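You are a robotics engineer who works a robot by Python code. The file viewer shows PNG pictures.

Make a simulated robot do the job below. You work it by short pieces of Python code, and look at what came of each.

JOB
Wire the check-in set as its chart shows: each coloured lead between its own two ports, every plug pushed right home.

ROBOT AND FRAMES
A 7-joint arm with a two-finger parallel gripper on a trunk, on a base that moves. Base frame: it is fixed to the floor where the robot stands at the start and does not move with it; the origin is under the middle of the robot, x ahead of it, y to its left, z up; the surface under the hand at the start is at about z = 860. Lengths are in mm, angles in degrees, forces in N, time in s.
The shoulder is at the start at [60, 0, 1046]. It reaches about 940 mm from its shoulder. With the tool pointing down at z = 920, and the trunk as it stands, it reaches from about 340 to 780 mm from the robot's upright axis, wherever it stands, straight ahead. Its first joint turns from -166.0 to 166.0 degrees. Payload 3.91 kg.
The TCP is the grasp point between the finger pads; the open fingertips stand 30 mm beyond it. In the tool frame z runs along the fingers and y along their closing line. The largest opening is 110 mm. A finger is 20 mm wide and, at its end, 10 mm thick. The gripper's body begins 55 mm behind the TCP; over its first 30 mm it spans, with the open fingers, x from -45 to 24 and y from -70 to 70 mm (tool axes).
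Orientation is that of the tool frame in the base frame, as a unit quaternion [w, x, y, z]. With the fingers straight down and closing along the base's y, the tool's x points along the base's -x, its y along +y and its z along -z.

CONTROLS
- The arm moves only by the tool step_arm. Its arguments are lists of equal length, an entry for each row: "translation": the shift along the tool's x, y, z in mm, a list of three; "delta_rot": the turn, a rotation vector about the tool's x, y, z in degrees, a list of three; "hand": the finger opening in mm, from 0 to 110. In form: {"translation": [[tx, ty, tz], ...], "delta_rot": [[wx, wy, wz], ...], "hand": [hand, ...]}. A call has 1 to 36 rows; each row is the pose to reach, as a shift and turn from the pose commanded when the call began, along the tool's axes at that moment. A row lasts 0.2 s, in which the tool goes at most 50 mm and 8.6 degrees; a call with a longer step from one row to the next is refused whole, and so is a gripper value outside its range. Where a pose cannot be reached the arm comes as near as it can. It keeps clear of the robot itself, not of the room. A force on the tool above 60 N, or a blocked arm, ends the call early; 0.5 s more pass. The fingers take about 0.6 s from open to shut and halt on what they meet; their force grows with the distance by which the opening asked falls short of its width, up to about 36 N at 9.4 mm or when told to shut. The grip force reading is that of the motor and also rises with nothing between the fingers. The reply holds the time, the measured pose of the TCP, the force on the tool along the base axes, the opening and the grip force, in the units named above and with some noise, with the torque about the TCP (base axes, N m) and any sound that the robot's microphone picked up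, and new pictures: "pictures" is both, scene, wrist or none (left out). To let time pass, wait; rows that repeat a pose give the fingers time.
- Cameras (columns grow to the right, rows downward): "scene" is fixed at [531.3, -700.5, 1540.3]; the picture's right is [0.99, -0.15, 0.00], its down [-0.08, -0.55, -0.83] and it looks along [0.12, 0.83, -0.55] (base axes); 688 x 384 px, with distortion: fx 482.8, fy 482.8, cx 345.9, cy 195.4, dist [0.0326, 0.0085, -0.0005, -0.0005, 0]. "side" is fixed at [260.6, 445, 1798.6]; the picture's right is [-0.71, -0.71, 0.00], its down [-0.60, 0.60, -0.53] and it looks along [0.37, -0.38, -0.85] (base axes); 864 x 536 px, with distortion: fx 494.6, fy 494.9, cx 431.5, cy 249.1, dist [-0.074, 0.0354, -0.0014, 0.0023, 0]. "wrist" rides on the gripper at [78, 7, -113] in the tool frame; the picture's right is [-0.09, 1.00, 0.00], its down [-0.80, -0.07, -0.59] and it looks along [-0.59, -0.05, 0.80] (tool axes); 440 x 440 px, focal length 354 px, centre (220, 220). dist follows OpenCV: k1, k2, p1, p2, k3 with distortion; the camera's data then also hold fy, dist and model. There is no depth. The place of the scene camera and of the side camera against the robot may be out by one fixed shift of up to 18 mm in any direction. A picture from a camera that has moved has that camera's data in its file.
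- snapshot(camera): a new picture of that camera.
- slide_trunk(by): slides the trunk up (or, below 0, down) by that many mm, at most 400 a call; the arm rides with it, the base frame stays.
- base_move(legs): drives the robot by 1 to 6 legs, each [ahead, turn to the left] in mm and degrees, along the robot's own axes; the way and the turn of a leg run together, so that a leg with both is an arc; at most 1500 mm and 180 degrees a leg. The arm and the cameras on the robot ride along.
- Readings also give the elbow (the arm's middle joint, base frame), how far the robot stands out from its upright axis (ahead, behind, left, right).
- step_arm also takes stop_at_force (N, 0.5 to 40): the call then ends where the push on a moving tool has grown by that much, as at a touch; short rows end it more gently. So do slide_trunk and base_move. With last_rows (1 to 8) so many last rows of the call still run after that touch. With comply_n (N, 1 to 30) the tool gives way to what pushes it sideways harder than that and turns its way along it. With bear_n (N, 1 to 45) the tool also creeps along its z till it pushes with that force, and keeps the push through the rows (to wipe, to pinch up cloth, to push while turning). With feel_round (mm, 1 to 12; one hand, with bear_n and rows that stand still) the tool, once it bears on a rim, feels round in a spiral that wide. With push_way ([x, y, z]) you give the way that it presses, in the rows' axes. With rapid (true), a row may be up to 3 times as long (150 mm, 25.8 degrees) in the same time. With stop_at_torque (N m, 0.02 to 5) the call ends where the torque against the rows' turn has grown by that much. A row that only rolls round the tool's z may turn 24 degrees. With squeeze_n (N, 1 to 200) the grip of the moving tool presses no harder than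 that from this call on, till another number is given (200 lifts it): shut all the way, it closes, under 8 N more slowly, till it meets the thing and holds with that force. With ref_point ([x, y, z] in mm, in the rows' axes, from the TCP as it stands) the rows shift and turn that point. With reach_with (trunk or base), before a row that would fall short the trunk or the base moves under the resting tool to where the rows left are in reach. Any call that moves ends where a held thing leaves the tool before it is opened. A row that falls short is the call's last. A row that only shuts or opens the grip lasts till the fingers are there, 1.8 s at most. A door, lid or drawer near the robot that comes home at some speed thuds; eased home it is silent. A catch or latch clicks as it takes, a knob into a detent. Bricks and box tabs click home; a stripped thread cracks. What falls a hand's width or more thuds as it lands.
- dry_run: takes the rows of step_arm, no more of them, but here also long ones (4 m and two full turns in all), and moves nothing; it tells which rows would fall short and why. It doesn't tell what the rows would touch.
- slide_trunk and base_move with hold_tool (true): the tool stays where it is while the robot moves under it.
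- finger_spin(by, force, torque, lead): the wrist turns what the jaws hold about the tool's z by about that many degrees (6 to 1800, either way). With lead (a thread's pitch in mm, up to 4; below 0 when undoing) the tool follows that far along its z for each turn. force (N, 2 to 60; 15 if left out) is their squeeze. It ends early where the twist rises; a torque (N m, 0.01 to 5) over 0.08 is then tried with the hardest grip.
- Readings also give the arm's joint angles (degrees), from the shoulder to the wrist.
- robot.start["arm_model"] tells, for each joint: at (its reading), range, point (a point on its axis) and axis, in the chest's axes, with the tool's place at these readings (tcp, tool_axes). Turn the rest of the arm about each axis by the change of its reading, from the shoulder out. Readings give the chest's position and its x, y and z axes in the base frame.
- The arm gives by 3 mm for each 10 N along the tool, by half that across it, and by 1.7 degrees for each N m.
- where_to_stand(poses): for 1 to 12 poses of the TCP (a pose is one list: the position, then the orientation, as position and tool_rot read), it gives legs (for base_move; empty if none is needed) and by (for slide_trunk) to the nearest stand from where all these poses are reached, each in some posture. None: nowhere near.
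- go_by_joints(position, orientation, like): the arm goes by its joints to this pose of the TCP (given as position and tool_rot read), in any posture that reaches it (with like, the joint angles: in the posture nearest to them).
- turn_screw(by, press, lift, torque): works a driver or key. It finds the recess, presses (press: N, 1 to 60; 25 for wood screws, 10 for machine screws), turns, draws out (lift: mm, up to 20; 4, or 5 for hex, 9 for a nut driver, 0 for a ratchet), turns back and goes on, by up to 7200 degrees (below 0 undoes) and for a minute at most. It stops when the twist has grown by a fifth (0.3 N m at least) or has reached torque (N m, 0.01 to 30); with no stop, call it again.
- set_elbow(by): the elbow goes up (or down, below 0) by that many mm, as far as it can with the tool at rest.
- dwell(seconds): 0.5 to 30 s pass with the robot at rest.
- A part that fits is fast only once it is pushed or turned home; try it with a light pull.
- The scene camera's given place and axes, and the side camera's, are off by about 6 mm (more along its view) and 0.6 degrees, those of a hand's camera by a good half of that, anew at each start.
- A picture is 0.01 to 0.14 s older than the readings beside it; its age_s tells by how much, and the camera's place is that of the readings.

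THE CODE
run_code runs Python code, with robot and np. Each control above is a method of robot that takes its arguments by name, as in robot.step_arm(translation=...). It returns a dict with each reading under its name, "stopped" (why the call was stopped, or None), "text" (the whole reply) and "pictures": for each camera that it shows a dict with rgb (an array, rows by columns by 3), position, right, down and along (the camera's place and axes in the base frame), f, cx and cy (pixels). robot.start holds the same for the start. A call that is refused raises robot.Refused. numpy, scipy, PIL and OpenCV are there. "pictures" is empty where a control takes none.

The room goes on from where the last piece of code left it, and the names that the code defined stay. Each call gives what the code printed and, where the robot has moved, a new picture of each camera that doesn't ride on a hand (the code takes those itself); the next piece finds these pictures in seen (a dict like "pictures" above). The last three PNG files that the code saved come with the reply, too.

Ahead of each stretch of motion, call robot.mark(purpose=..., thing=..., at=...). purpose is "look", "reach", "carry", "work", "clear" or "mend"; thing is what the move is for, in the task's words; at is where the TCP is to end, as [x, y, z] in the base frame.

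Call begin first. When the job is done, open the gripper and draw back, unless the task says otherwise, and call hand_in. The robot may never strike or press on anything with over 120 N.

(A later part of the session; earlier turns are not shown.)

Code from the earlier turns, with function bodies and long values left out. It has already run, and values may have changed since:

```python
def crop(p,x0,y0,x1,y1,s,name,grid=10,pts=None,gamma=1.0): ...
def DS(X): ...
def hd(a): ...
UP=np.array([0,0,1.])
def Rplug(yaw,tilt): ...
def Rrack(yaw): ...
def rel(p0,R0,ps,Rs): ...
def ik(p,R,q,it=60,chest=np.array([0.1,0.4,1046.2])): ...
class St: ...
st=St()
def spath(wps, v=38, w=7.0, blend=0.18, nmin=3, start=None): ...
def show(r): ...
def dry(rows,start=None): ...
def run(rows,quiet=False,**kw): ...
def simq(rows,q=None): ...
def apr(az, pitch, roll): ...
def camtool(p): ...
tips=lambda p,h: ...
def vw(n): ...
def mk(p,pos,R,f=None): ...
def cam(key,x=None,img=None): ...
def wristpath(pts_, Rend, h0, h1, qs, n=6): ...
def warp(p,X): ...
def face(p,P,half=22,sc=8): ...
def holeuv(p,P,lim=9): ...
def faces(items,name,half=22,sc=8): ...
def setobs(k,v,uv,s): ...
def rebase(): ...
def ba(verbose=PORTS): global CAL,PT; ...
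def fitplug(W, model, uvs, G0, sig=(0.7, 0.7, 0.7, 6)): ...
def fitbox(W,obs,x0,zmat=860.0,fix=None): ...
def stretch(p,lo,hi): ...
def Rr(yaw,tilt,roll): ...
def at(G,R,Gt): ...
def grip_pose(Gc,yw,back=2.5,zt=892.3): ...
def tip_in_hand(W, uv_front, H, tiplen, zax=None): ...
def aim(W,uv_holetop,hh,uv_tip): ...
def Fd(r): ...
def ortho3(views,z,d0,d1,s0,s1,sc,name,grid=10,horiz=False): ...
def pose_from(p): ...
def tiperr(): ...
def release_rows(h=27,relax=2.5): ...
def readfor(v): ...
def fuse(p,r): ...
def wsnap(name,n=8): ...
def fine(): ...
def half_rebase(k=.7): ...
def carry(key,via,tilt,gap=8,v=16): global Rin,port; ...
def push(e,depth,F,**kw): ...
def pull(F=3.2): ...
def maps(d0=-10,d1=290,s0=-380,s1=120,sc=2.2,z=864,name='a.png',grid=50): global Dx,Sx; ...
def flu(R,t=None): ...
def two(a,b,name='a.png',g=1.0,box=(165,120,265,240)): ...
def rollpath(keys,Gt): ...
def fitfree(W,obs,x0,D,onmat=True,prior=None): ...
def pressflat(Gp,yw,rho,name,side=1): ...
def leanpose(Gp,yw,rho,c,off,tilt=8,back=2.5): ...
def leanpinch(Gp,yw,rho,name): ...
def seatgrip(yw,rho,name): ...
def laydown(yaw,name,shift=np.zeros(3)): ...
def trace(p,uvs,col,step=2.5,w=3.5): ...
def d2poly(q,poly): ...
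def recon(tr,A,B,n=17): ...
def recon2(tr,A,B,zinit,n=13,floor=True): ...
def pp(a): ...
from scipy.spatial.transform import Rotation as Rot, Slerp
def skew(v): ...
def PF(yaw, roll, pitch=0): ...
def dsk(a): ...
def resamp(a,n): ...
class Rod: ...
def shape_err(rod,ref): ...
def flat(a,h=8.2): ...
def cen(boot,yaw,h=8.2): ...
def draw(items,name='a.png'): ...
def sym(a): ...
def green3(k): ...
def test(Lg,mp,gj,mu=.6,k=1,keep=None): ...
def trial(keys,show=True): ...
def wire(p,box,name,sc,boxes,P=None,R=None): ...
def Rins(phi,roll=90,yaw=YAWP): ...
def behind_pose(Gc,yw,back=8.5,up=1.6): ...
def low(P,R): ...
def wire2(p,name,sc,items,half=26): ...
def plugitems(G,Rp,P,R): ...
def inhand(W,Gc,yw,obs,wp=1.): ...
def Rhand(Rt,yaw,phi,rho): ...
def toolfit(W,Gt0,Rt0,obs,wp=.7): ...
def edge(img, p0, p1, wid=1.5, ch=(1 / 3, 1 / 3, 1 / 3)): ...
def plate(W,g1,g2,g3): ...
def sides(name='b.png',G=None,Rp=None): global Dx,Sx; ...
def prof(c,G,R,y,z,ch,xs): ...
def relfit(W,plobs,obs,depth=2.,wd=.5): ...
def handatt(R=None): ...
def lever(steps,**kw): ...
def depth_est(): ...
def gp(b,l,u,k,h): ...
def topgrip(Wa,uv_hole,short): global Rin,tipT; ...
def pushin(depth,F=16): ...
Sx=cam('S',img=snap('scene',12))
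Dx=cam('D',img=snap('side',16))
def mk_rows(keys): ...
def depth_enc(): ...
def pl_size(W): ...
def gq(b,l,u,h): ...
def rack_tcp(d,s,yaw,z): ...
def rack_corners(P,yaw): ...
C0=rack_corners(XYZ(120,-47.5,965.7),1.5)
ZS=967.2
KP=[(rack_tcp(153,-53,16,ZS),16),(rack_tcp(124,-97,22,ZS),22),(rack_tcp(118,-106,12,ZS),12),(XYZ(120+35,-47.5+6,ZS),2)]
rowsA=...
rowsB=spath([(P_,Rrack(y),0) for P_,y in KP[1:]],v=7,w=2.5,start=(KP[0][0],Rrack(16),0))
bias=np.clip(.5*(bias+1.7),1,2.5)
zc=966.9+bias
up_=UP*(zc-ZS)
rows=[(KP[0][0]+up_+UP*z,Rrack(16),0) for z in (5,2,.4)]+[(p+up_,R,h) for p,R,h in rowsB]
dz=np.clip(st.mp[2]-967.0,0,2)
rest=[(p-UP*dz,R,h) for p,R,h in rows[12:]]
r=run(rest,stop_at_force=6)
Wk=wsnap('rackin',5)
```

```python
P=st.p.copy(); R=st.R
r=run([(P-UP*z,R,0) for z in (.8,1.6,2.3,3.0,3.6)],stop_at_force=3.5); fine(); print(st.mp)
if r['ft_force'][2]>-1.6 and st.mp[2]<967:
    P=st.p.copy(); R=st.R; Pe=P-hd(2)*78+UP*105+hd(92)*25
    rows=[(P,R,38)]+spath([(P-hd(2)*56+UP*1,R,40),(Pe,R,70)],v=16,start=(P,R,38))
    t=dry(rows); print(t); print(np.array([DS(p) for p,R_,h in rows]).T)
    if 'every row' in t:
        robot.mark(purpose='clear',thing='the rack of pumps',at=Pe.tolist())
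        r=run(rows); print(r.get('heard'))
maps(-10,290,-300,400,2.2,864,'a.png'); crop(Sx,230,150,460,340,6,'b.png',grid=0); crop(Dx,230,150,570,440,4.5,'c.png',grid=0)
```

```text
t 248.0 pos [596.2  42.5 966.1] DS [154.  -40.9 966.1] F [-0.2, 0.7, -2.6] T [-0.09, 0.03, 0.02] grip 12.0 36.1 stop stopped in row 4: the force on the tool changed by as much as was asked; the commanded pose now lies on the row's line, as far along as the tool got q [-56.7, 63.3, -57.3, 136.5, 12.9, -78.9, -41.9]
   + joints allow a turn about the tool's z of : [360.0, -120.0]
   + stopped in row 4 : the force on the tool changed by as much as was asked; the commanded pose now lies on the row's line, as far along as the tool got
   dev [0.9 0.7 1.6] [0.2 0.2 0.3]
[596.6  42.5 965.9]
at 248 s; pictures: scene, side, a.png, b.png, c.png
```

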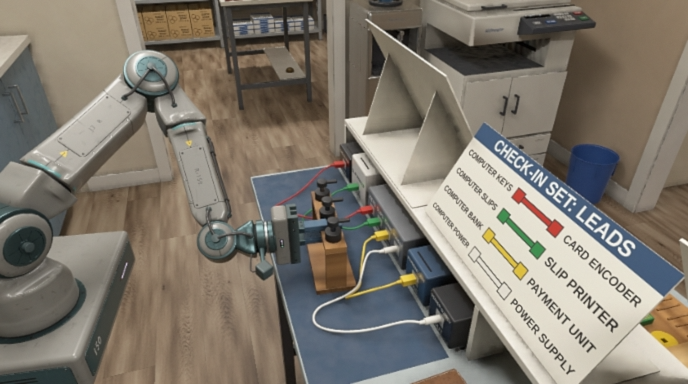

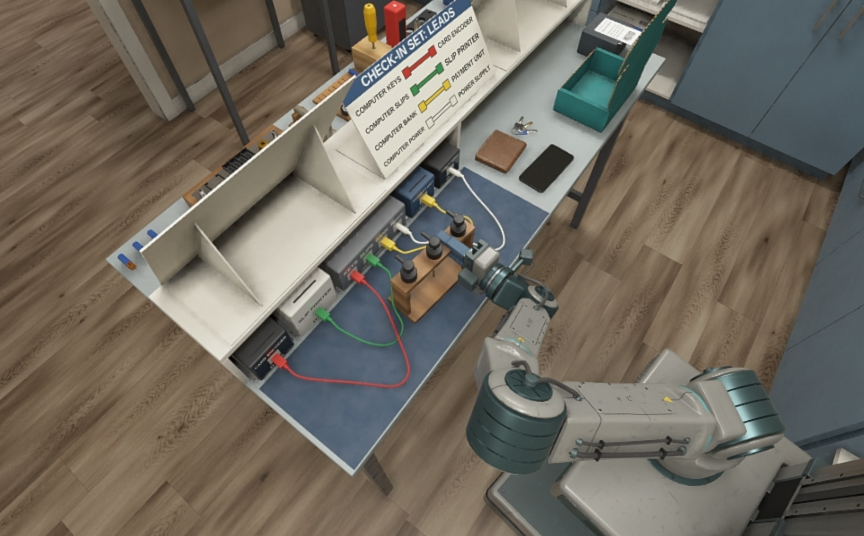

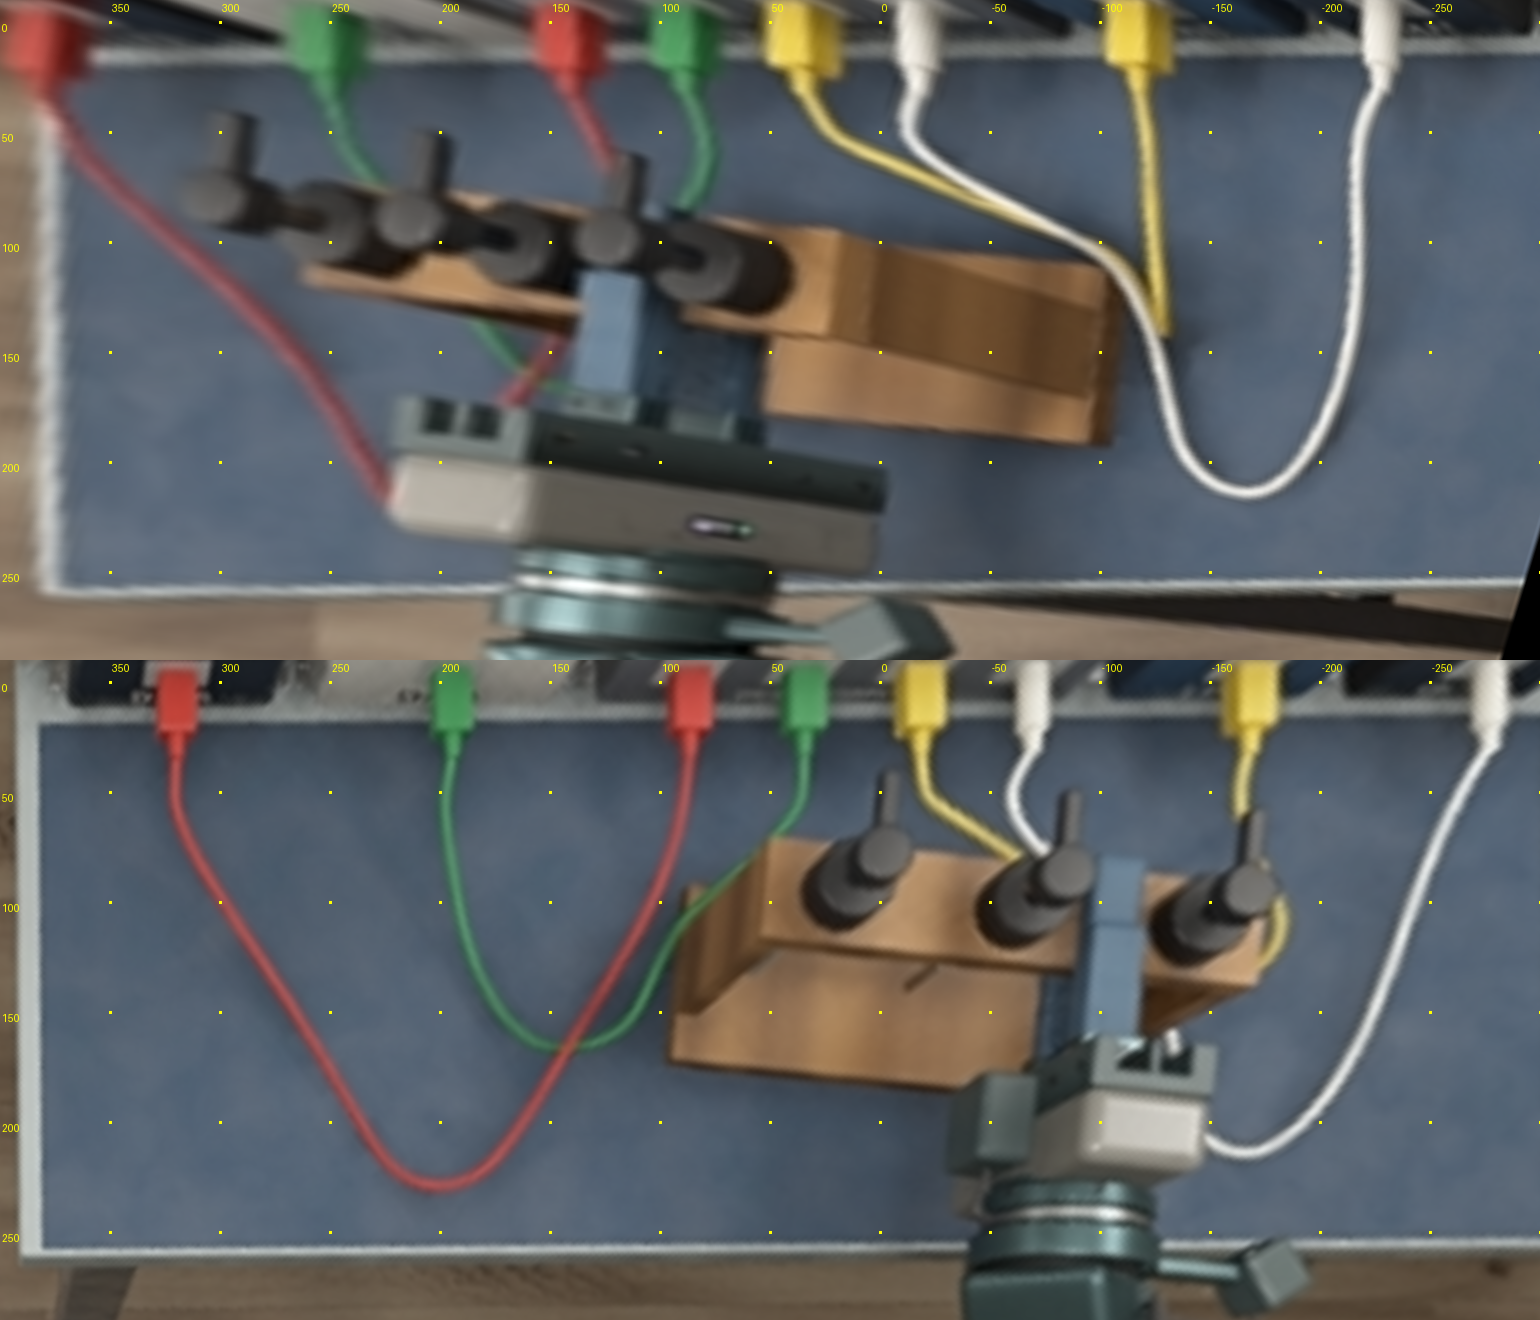

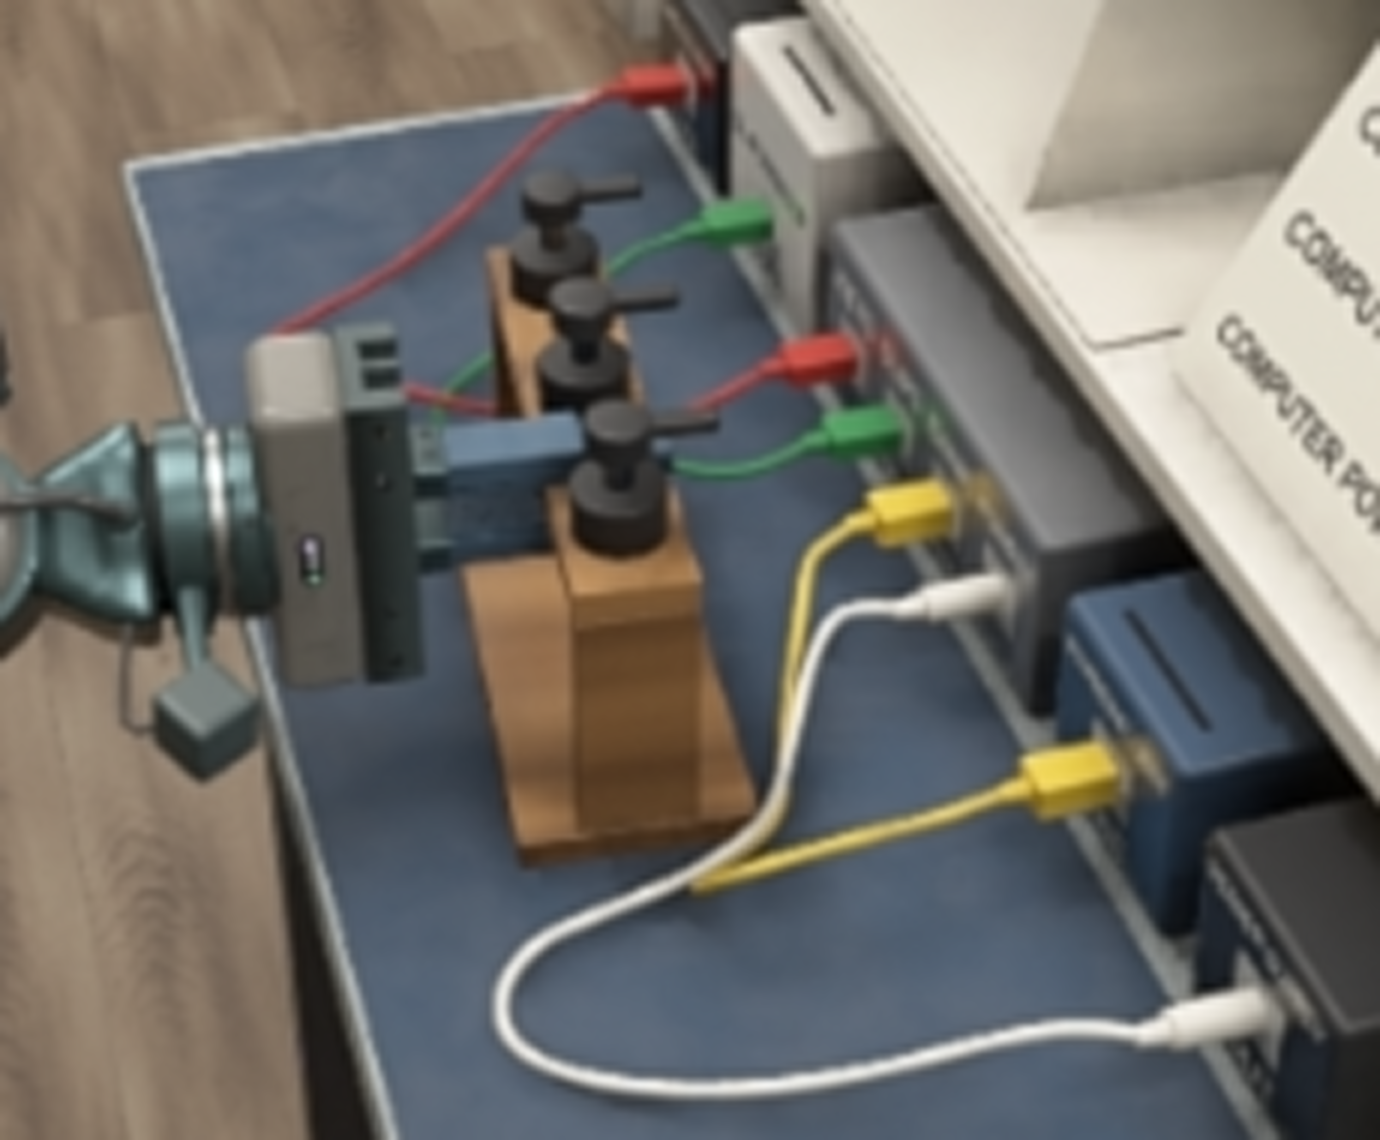

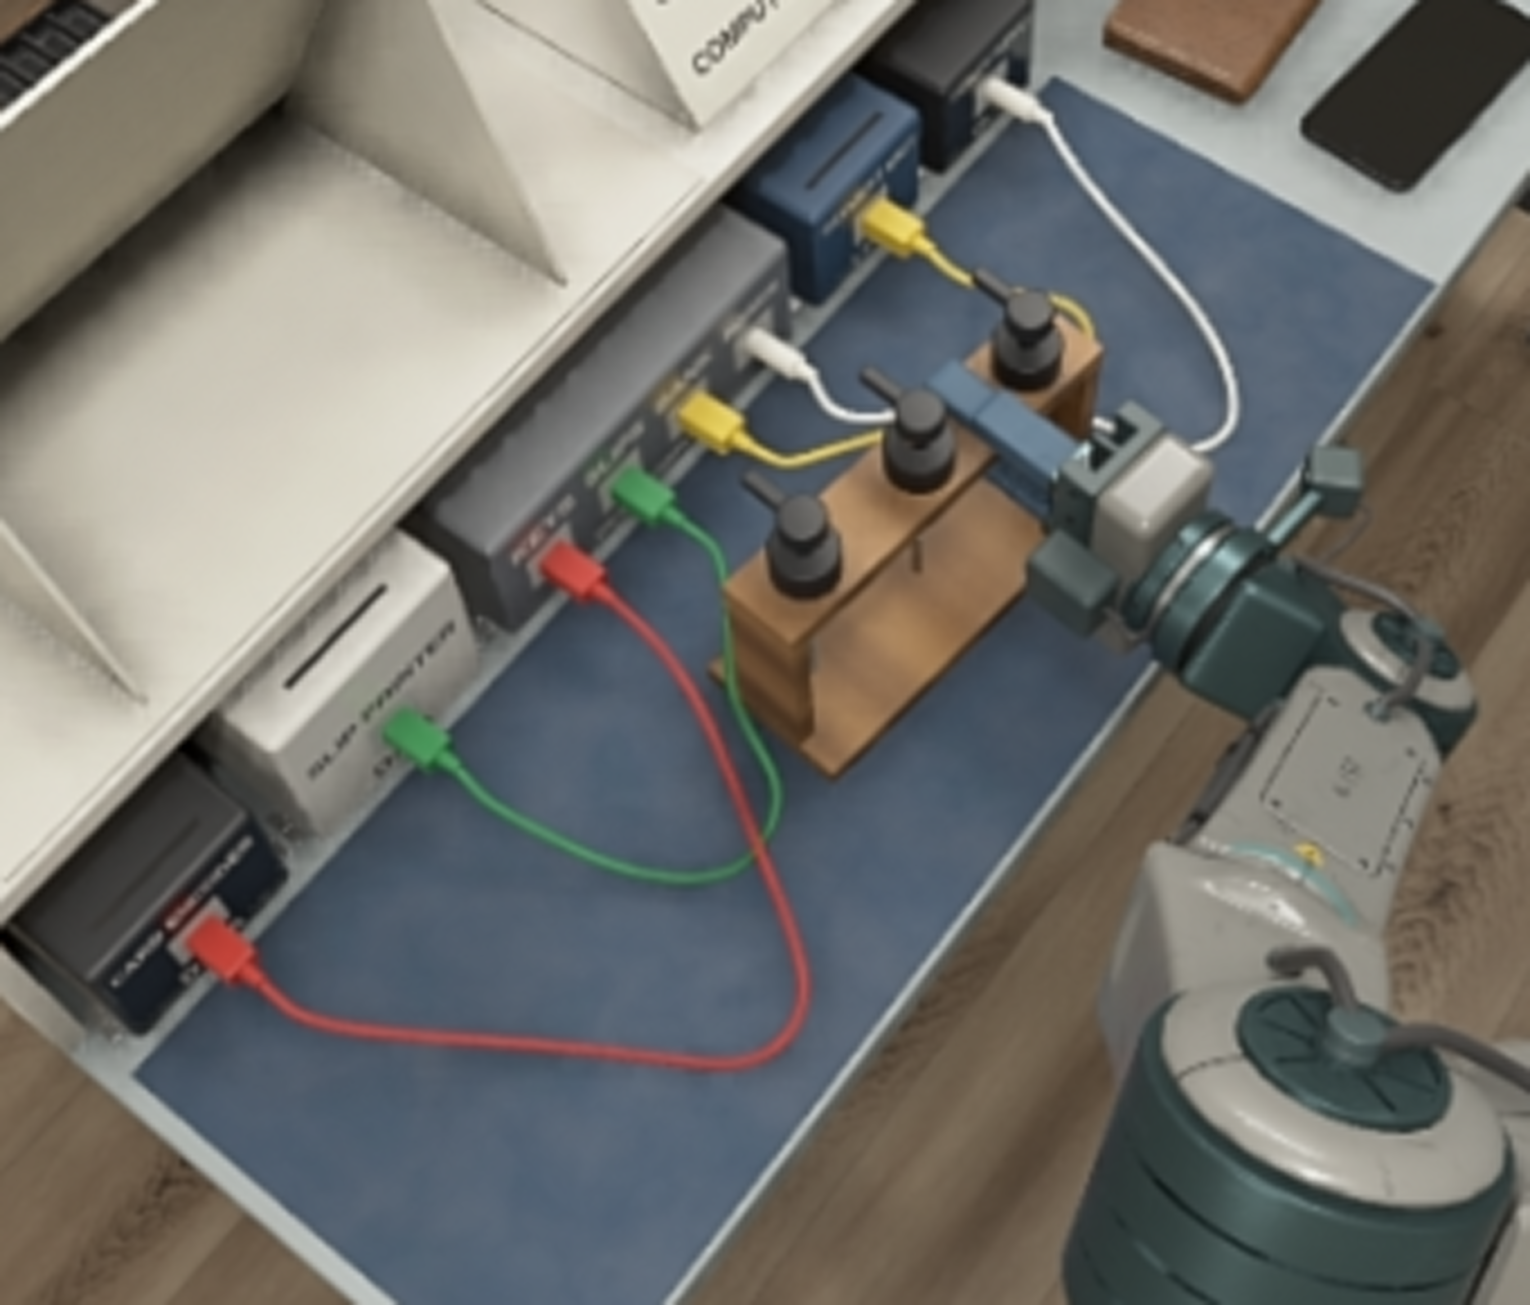

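```python
P=st.p-UP*.7; R=st.R
for back,lf,upz in [(78,25,105),(66,25,125),(60,10,130)]:
    Pe=P-hd(2)*back+UP*upz+hd(92)*lf
    rows=[(P,R,0),(P,R,38)]+spath([(P-hd(2)*56+UP*1,R,40),(Pe,R,70)],v=16,start=(P,R,38))
    t=dry(rows); print(t)
    if 'every row' in t: break
print(np.array([DS(p) for p,R_,h in rows]).T)
if 'every row' in t:
    robot.mark(purpose='clear',thing='the rack of pumps',at=Pe.tolist())
    r=run(rows); print(r.get('heard'))
maps(-10,290,-300,400,2.2,864,'a.png'); crop(Dx,230,150,570,440,4.5,'c.png',grid=0)
Wf=wsnap('final',6); crop(Wf,0,0,440,300,3,'b.png',grid=0)
```

```text
would fall short: row 8, 9, 10, 11, 12, 13, 14, 15 (row 8: joint 4 at its end (1 is at the shoulder); short by 4.0 mm and 0.0 degrees; the last pose is in reach with the trunk moved by -100.0 mm; with reach_with the robot looks for a place from which the rows are in reach)
would fall short: row 9, 10, 11, 12, 13, 14, 15, 16 (row 9: joint 4 at its end (1 is at the shoulder); short by 16.0 mm and 0.0 degrees; the last pose is in reach with the trunk moved by -50.0 mm; with reach_with the robot looks for a place from which the rows are in reach)
would fall short: row 9, 10, 11, 12, 13, 14, 15, 16 (row 9: joint 4 at its end (1 is at the shoulder); short by 14.0 mm and 0.0 degrees; the last pose is in reach with the trunk moved by -50.0 mm; with reach_with the robot looks for a place from which the rows are in reach)
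[[ 154.   154.   159.1  169.4  184.7  198.6  207.3  210.   210.5  210.9  211.2  211.6  211.9  212.3  212.5  212.6]
 [ -40.9  -40.9  -40.4  -39.3  -37.7  -36.1  -34.6  -33.3  -32.1  -30.9  -29.6  -28.4  -27.1  -25.9  -25.1  -24.7]
 [ 965.4  965.4  965.5  965.7  966.   967.7  974.8  987.7 1003.  1018.4 1033.8 1049.2 1064.6 1080.  1090.3 1095.4]]
at 248 s; pictures: scene, side, a.png, c.png, b.png
```

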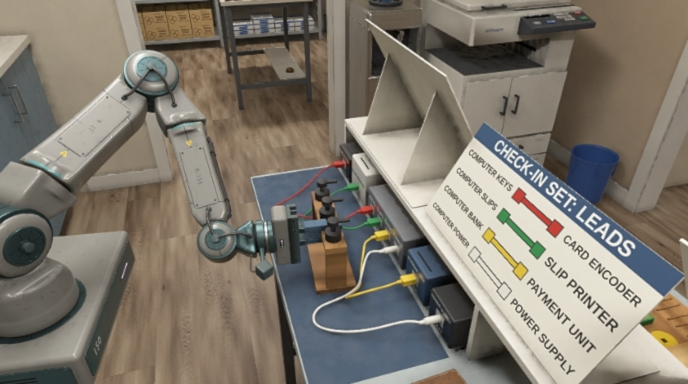

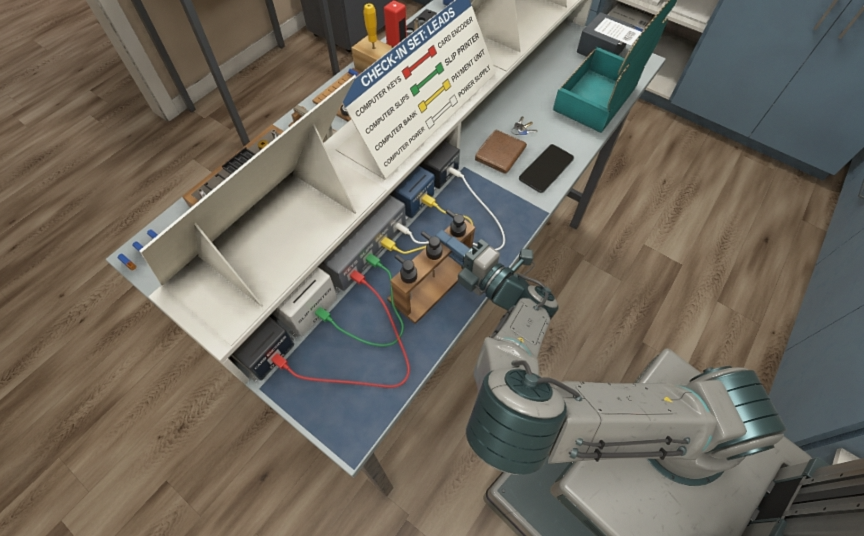

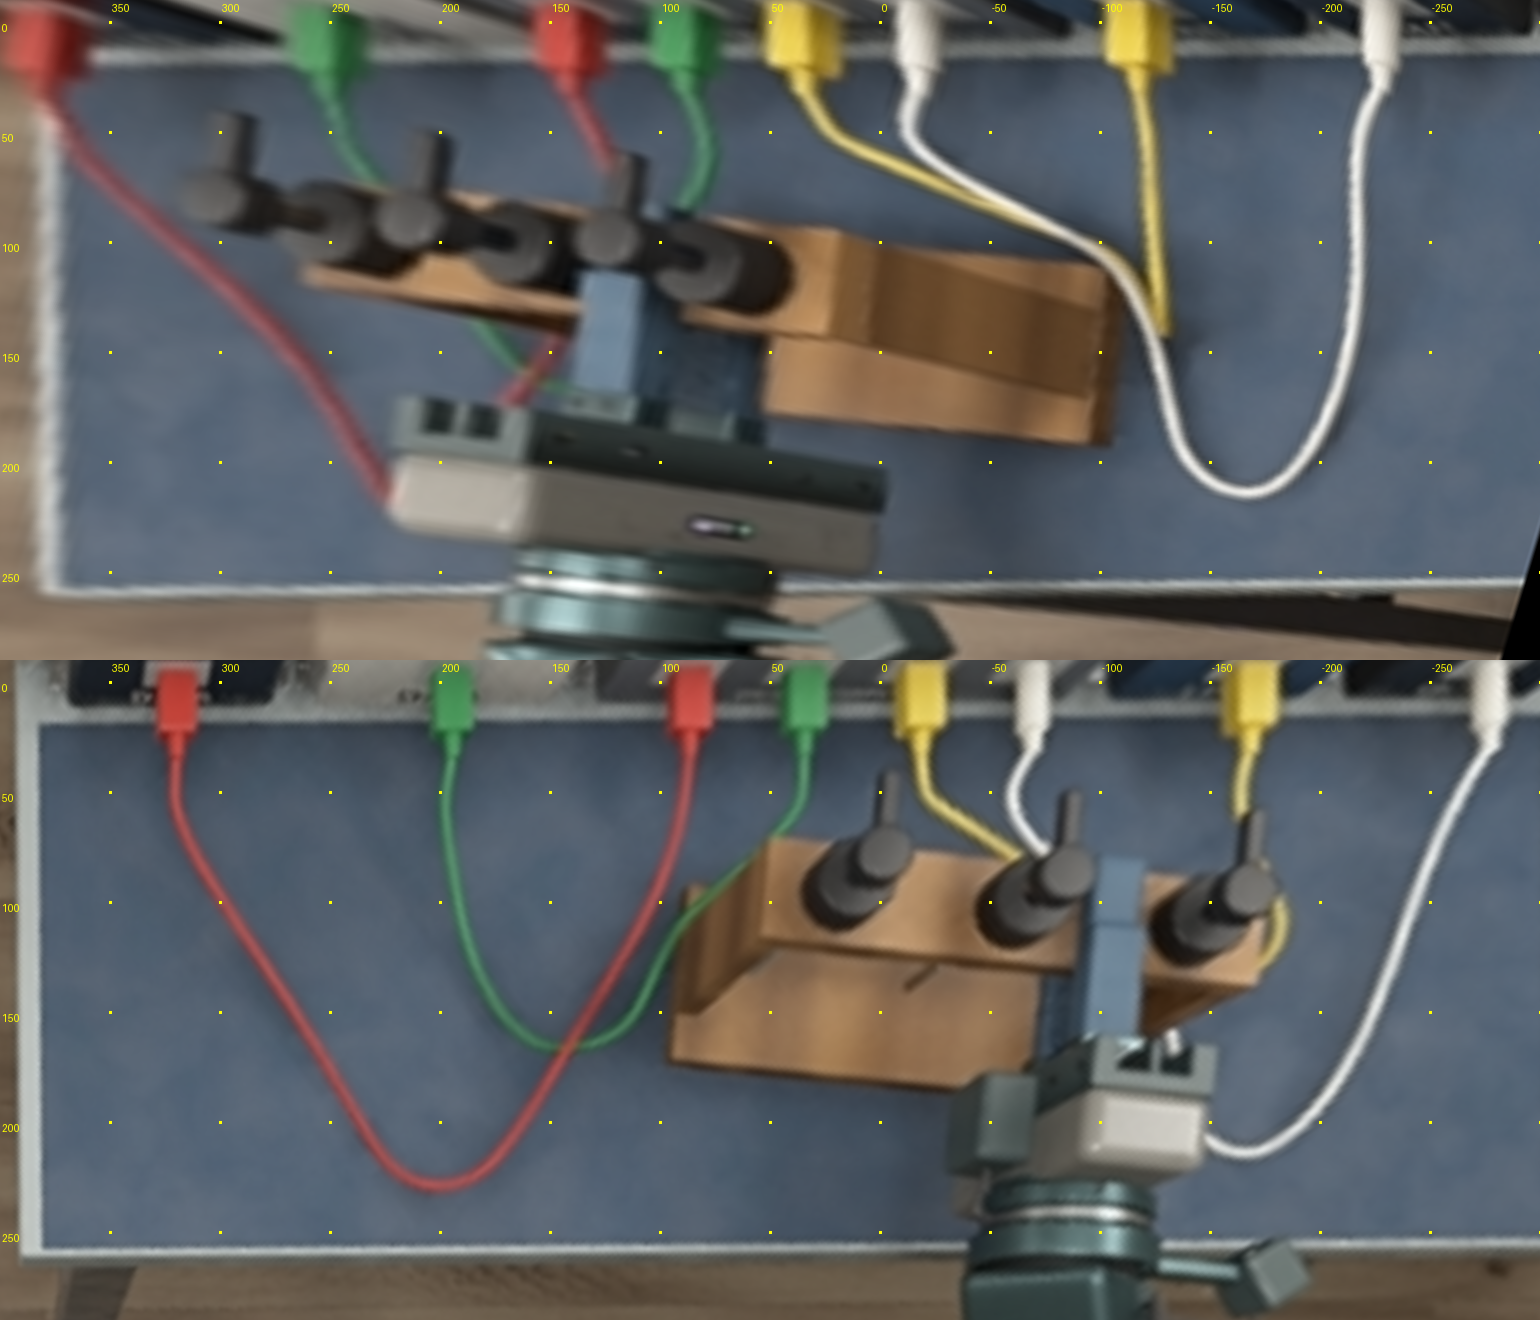

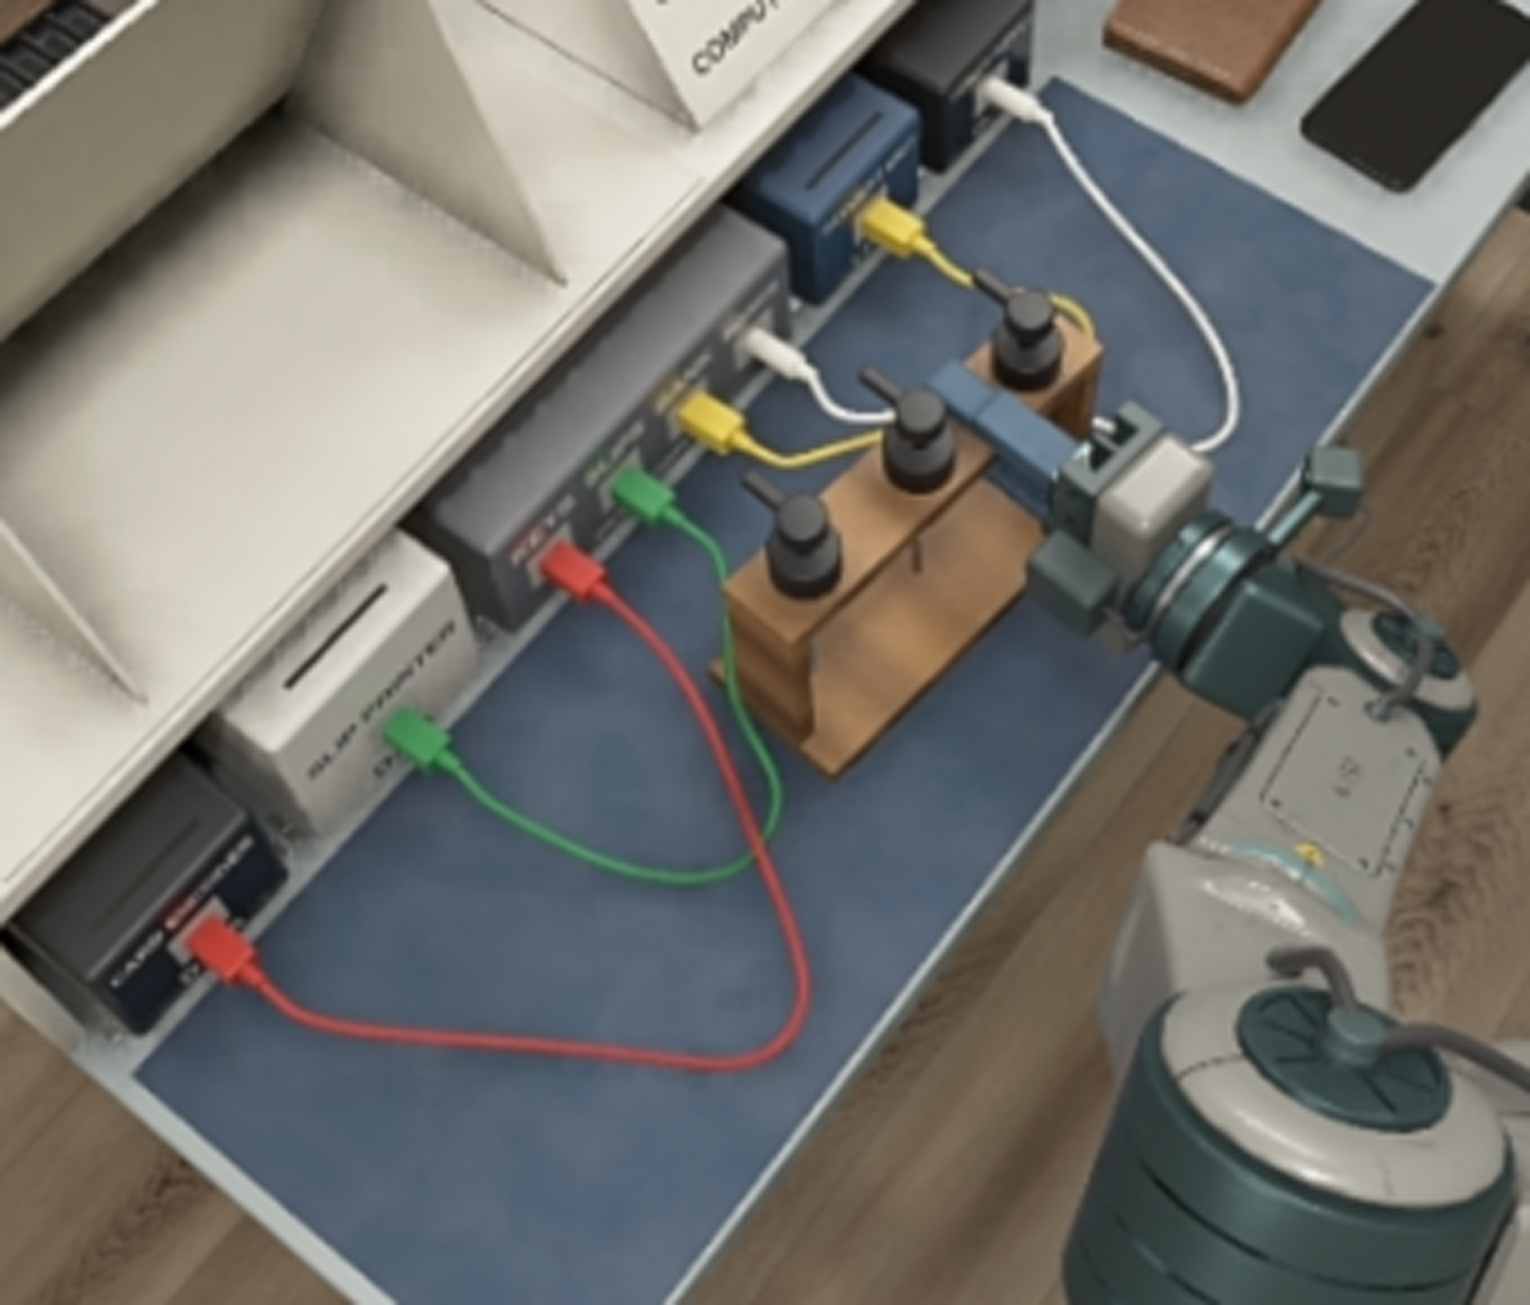

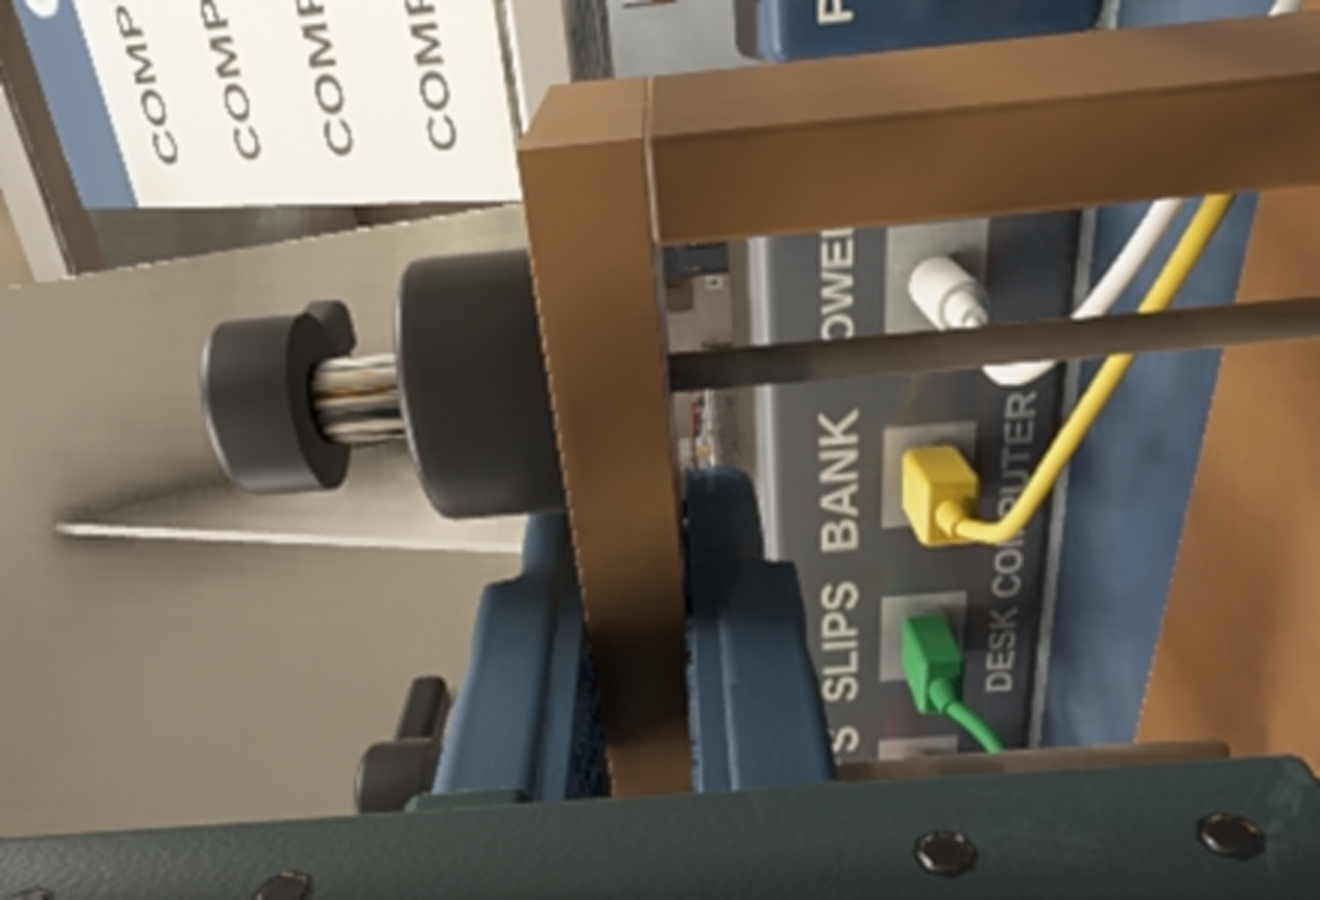

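```python
def tipd(a): return Rot.from_rotvec(hd(92)*np.radians(a))*R
Pe=P-hd(2)*110+UP*135
rows=[(P,R,0),(P,R,38)]+spath([(P-hd(2)*53,tipd(2),40),(P-hd(2)*56+UP*25,tipd(27),48),(Pe,tipd(55),80)],v=18,w=7,start=(P,R,38))
t=dry(rows); print(t)
for p,R_,h in rows: print((Rot.from_euler('Z',-2,degrees=True).apply(p+R_.apply([[0,-h/2-10,30],[0,-h/2,30],[0,h/2,30]])-P))[:,[0,2]].ravel())
if 'every row' in t:
    robot.mark(purpose='clear',thing='the rack of pumps',at=Pe.tolist())
    r=run(rows); print(r.get('heard'))
    maps(-10,290,-300,400,2.2,864,'a.png'); crop(Dx,230,150,570,440,4.5,'c.png',grid=0)
    Wf=wsnap('final',6); crop(Wf,0,0,440,300,3,'b.png',grid=0)
```

```text
every row is in reach
[30.   9.9 30.  -0.1 30.  -0.1]
[ 30.1  28.9  30.1  18.9  29.9 -19.1]
[ 24.5  28.9  24.4  18.9  24.1 -19.3]
[ 13.3  28.9  13.2  18.9  12.6 -19.8]
[ -2.6  29.   -2.9  19.   -4.1 -20.3]
[-14.   30.1 -14.7  20.2 -17.6 -20.1]
[-18.2  32.7 -19.7  22.8 -26.  -18.8]
[-17.3  36.  -19.9  26.3 -31.2 -16.3]
[-15.9  40.1 -19.5  30.8 -36.4 -12.4]
[-16.7  47.2 -21.2  38.3 -43.7  -5.7]
[-20.2  58.5 -25.5  50.  -53.4   4.7]
[-25.3  72.2 -31.1  64.  -64.7  17.2]
[-30.5  86.  -36.9  78.3 -76.5  30.4]
[-35.8  99.6 -42.7  92.4 -88.5  44.1]
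[ -41.1  113.   -48.4  106.2 -100.7   58.1]
[ -46.4  126.1  -54.2  119.8 -113.2   72.6]
[ -50.   134.6  -58.1  128.7 -121.5   82.5]
[ -51.8  138.9  -60.   133.2 -125.7   87.5]
t 253.8 pos [ 486.    38.7 1100.4] DS [ 263.6  -29.3 1100.4] F [0.0, 0.3, 0.4] T [0.0, -0.02, 0.03] grip 78.5 0.1 stop None q [-97.0, 32.0, -111.3, 129.5, -118.1, -40.6, 38.5]
   + joints allow a turn about the tool's z of : [140.0, -250.0]
   dev [-0.3  0.  -0. ] [-0.1 -0.5 -0.2]
None
at 254 s; pictures: scene, side, a.png, c.png, b.png
```

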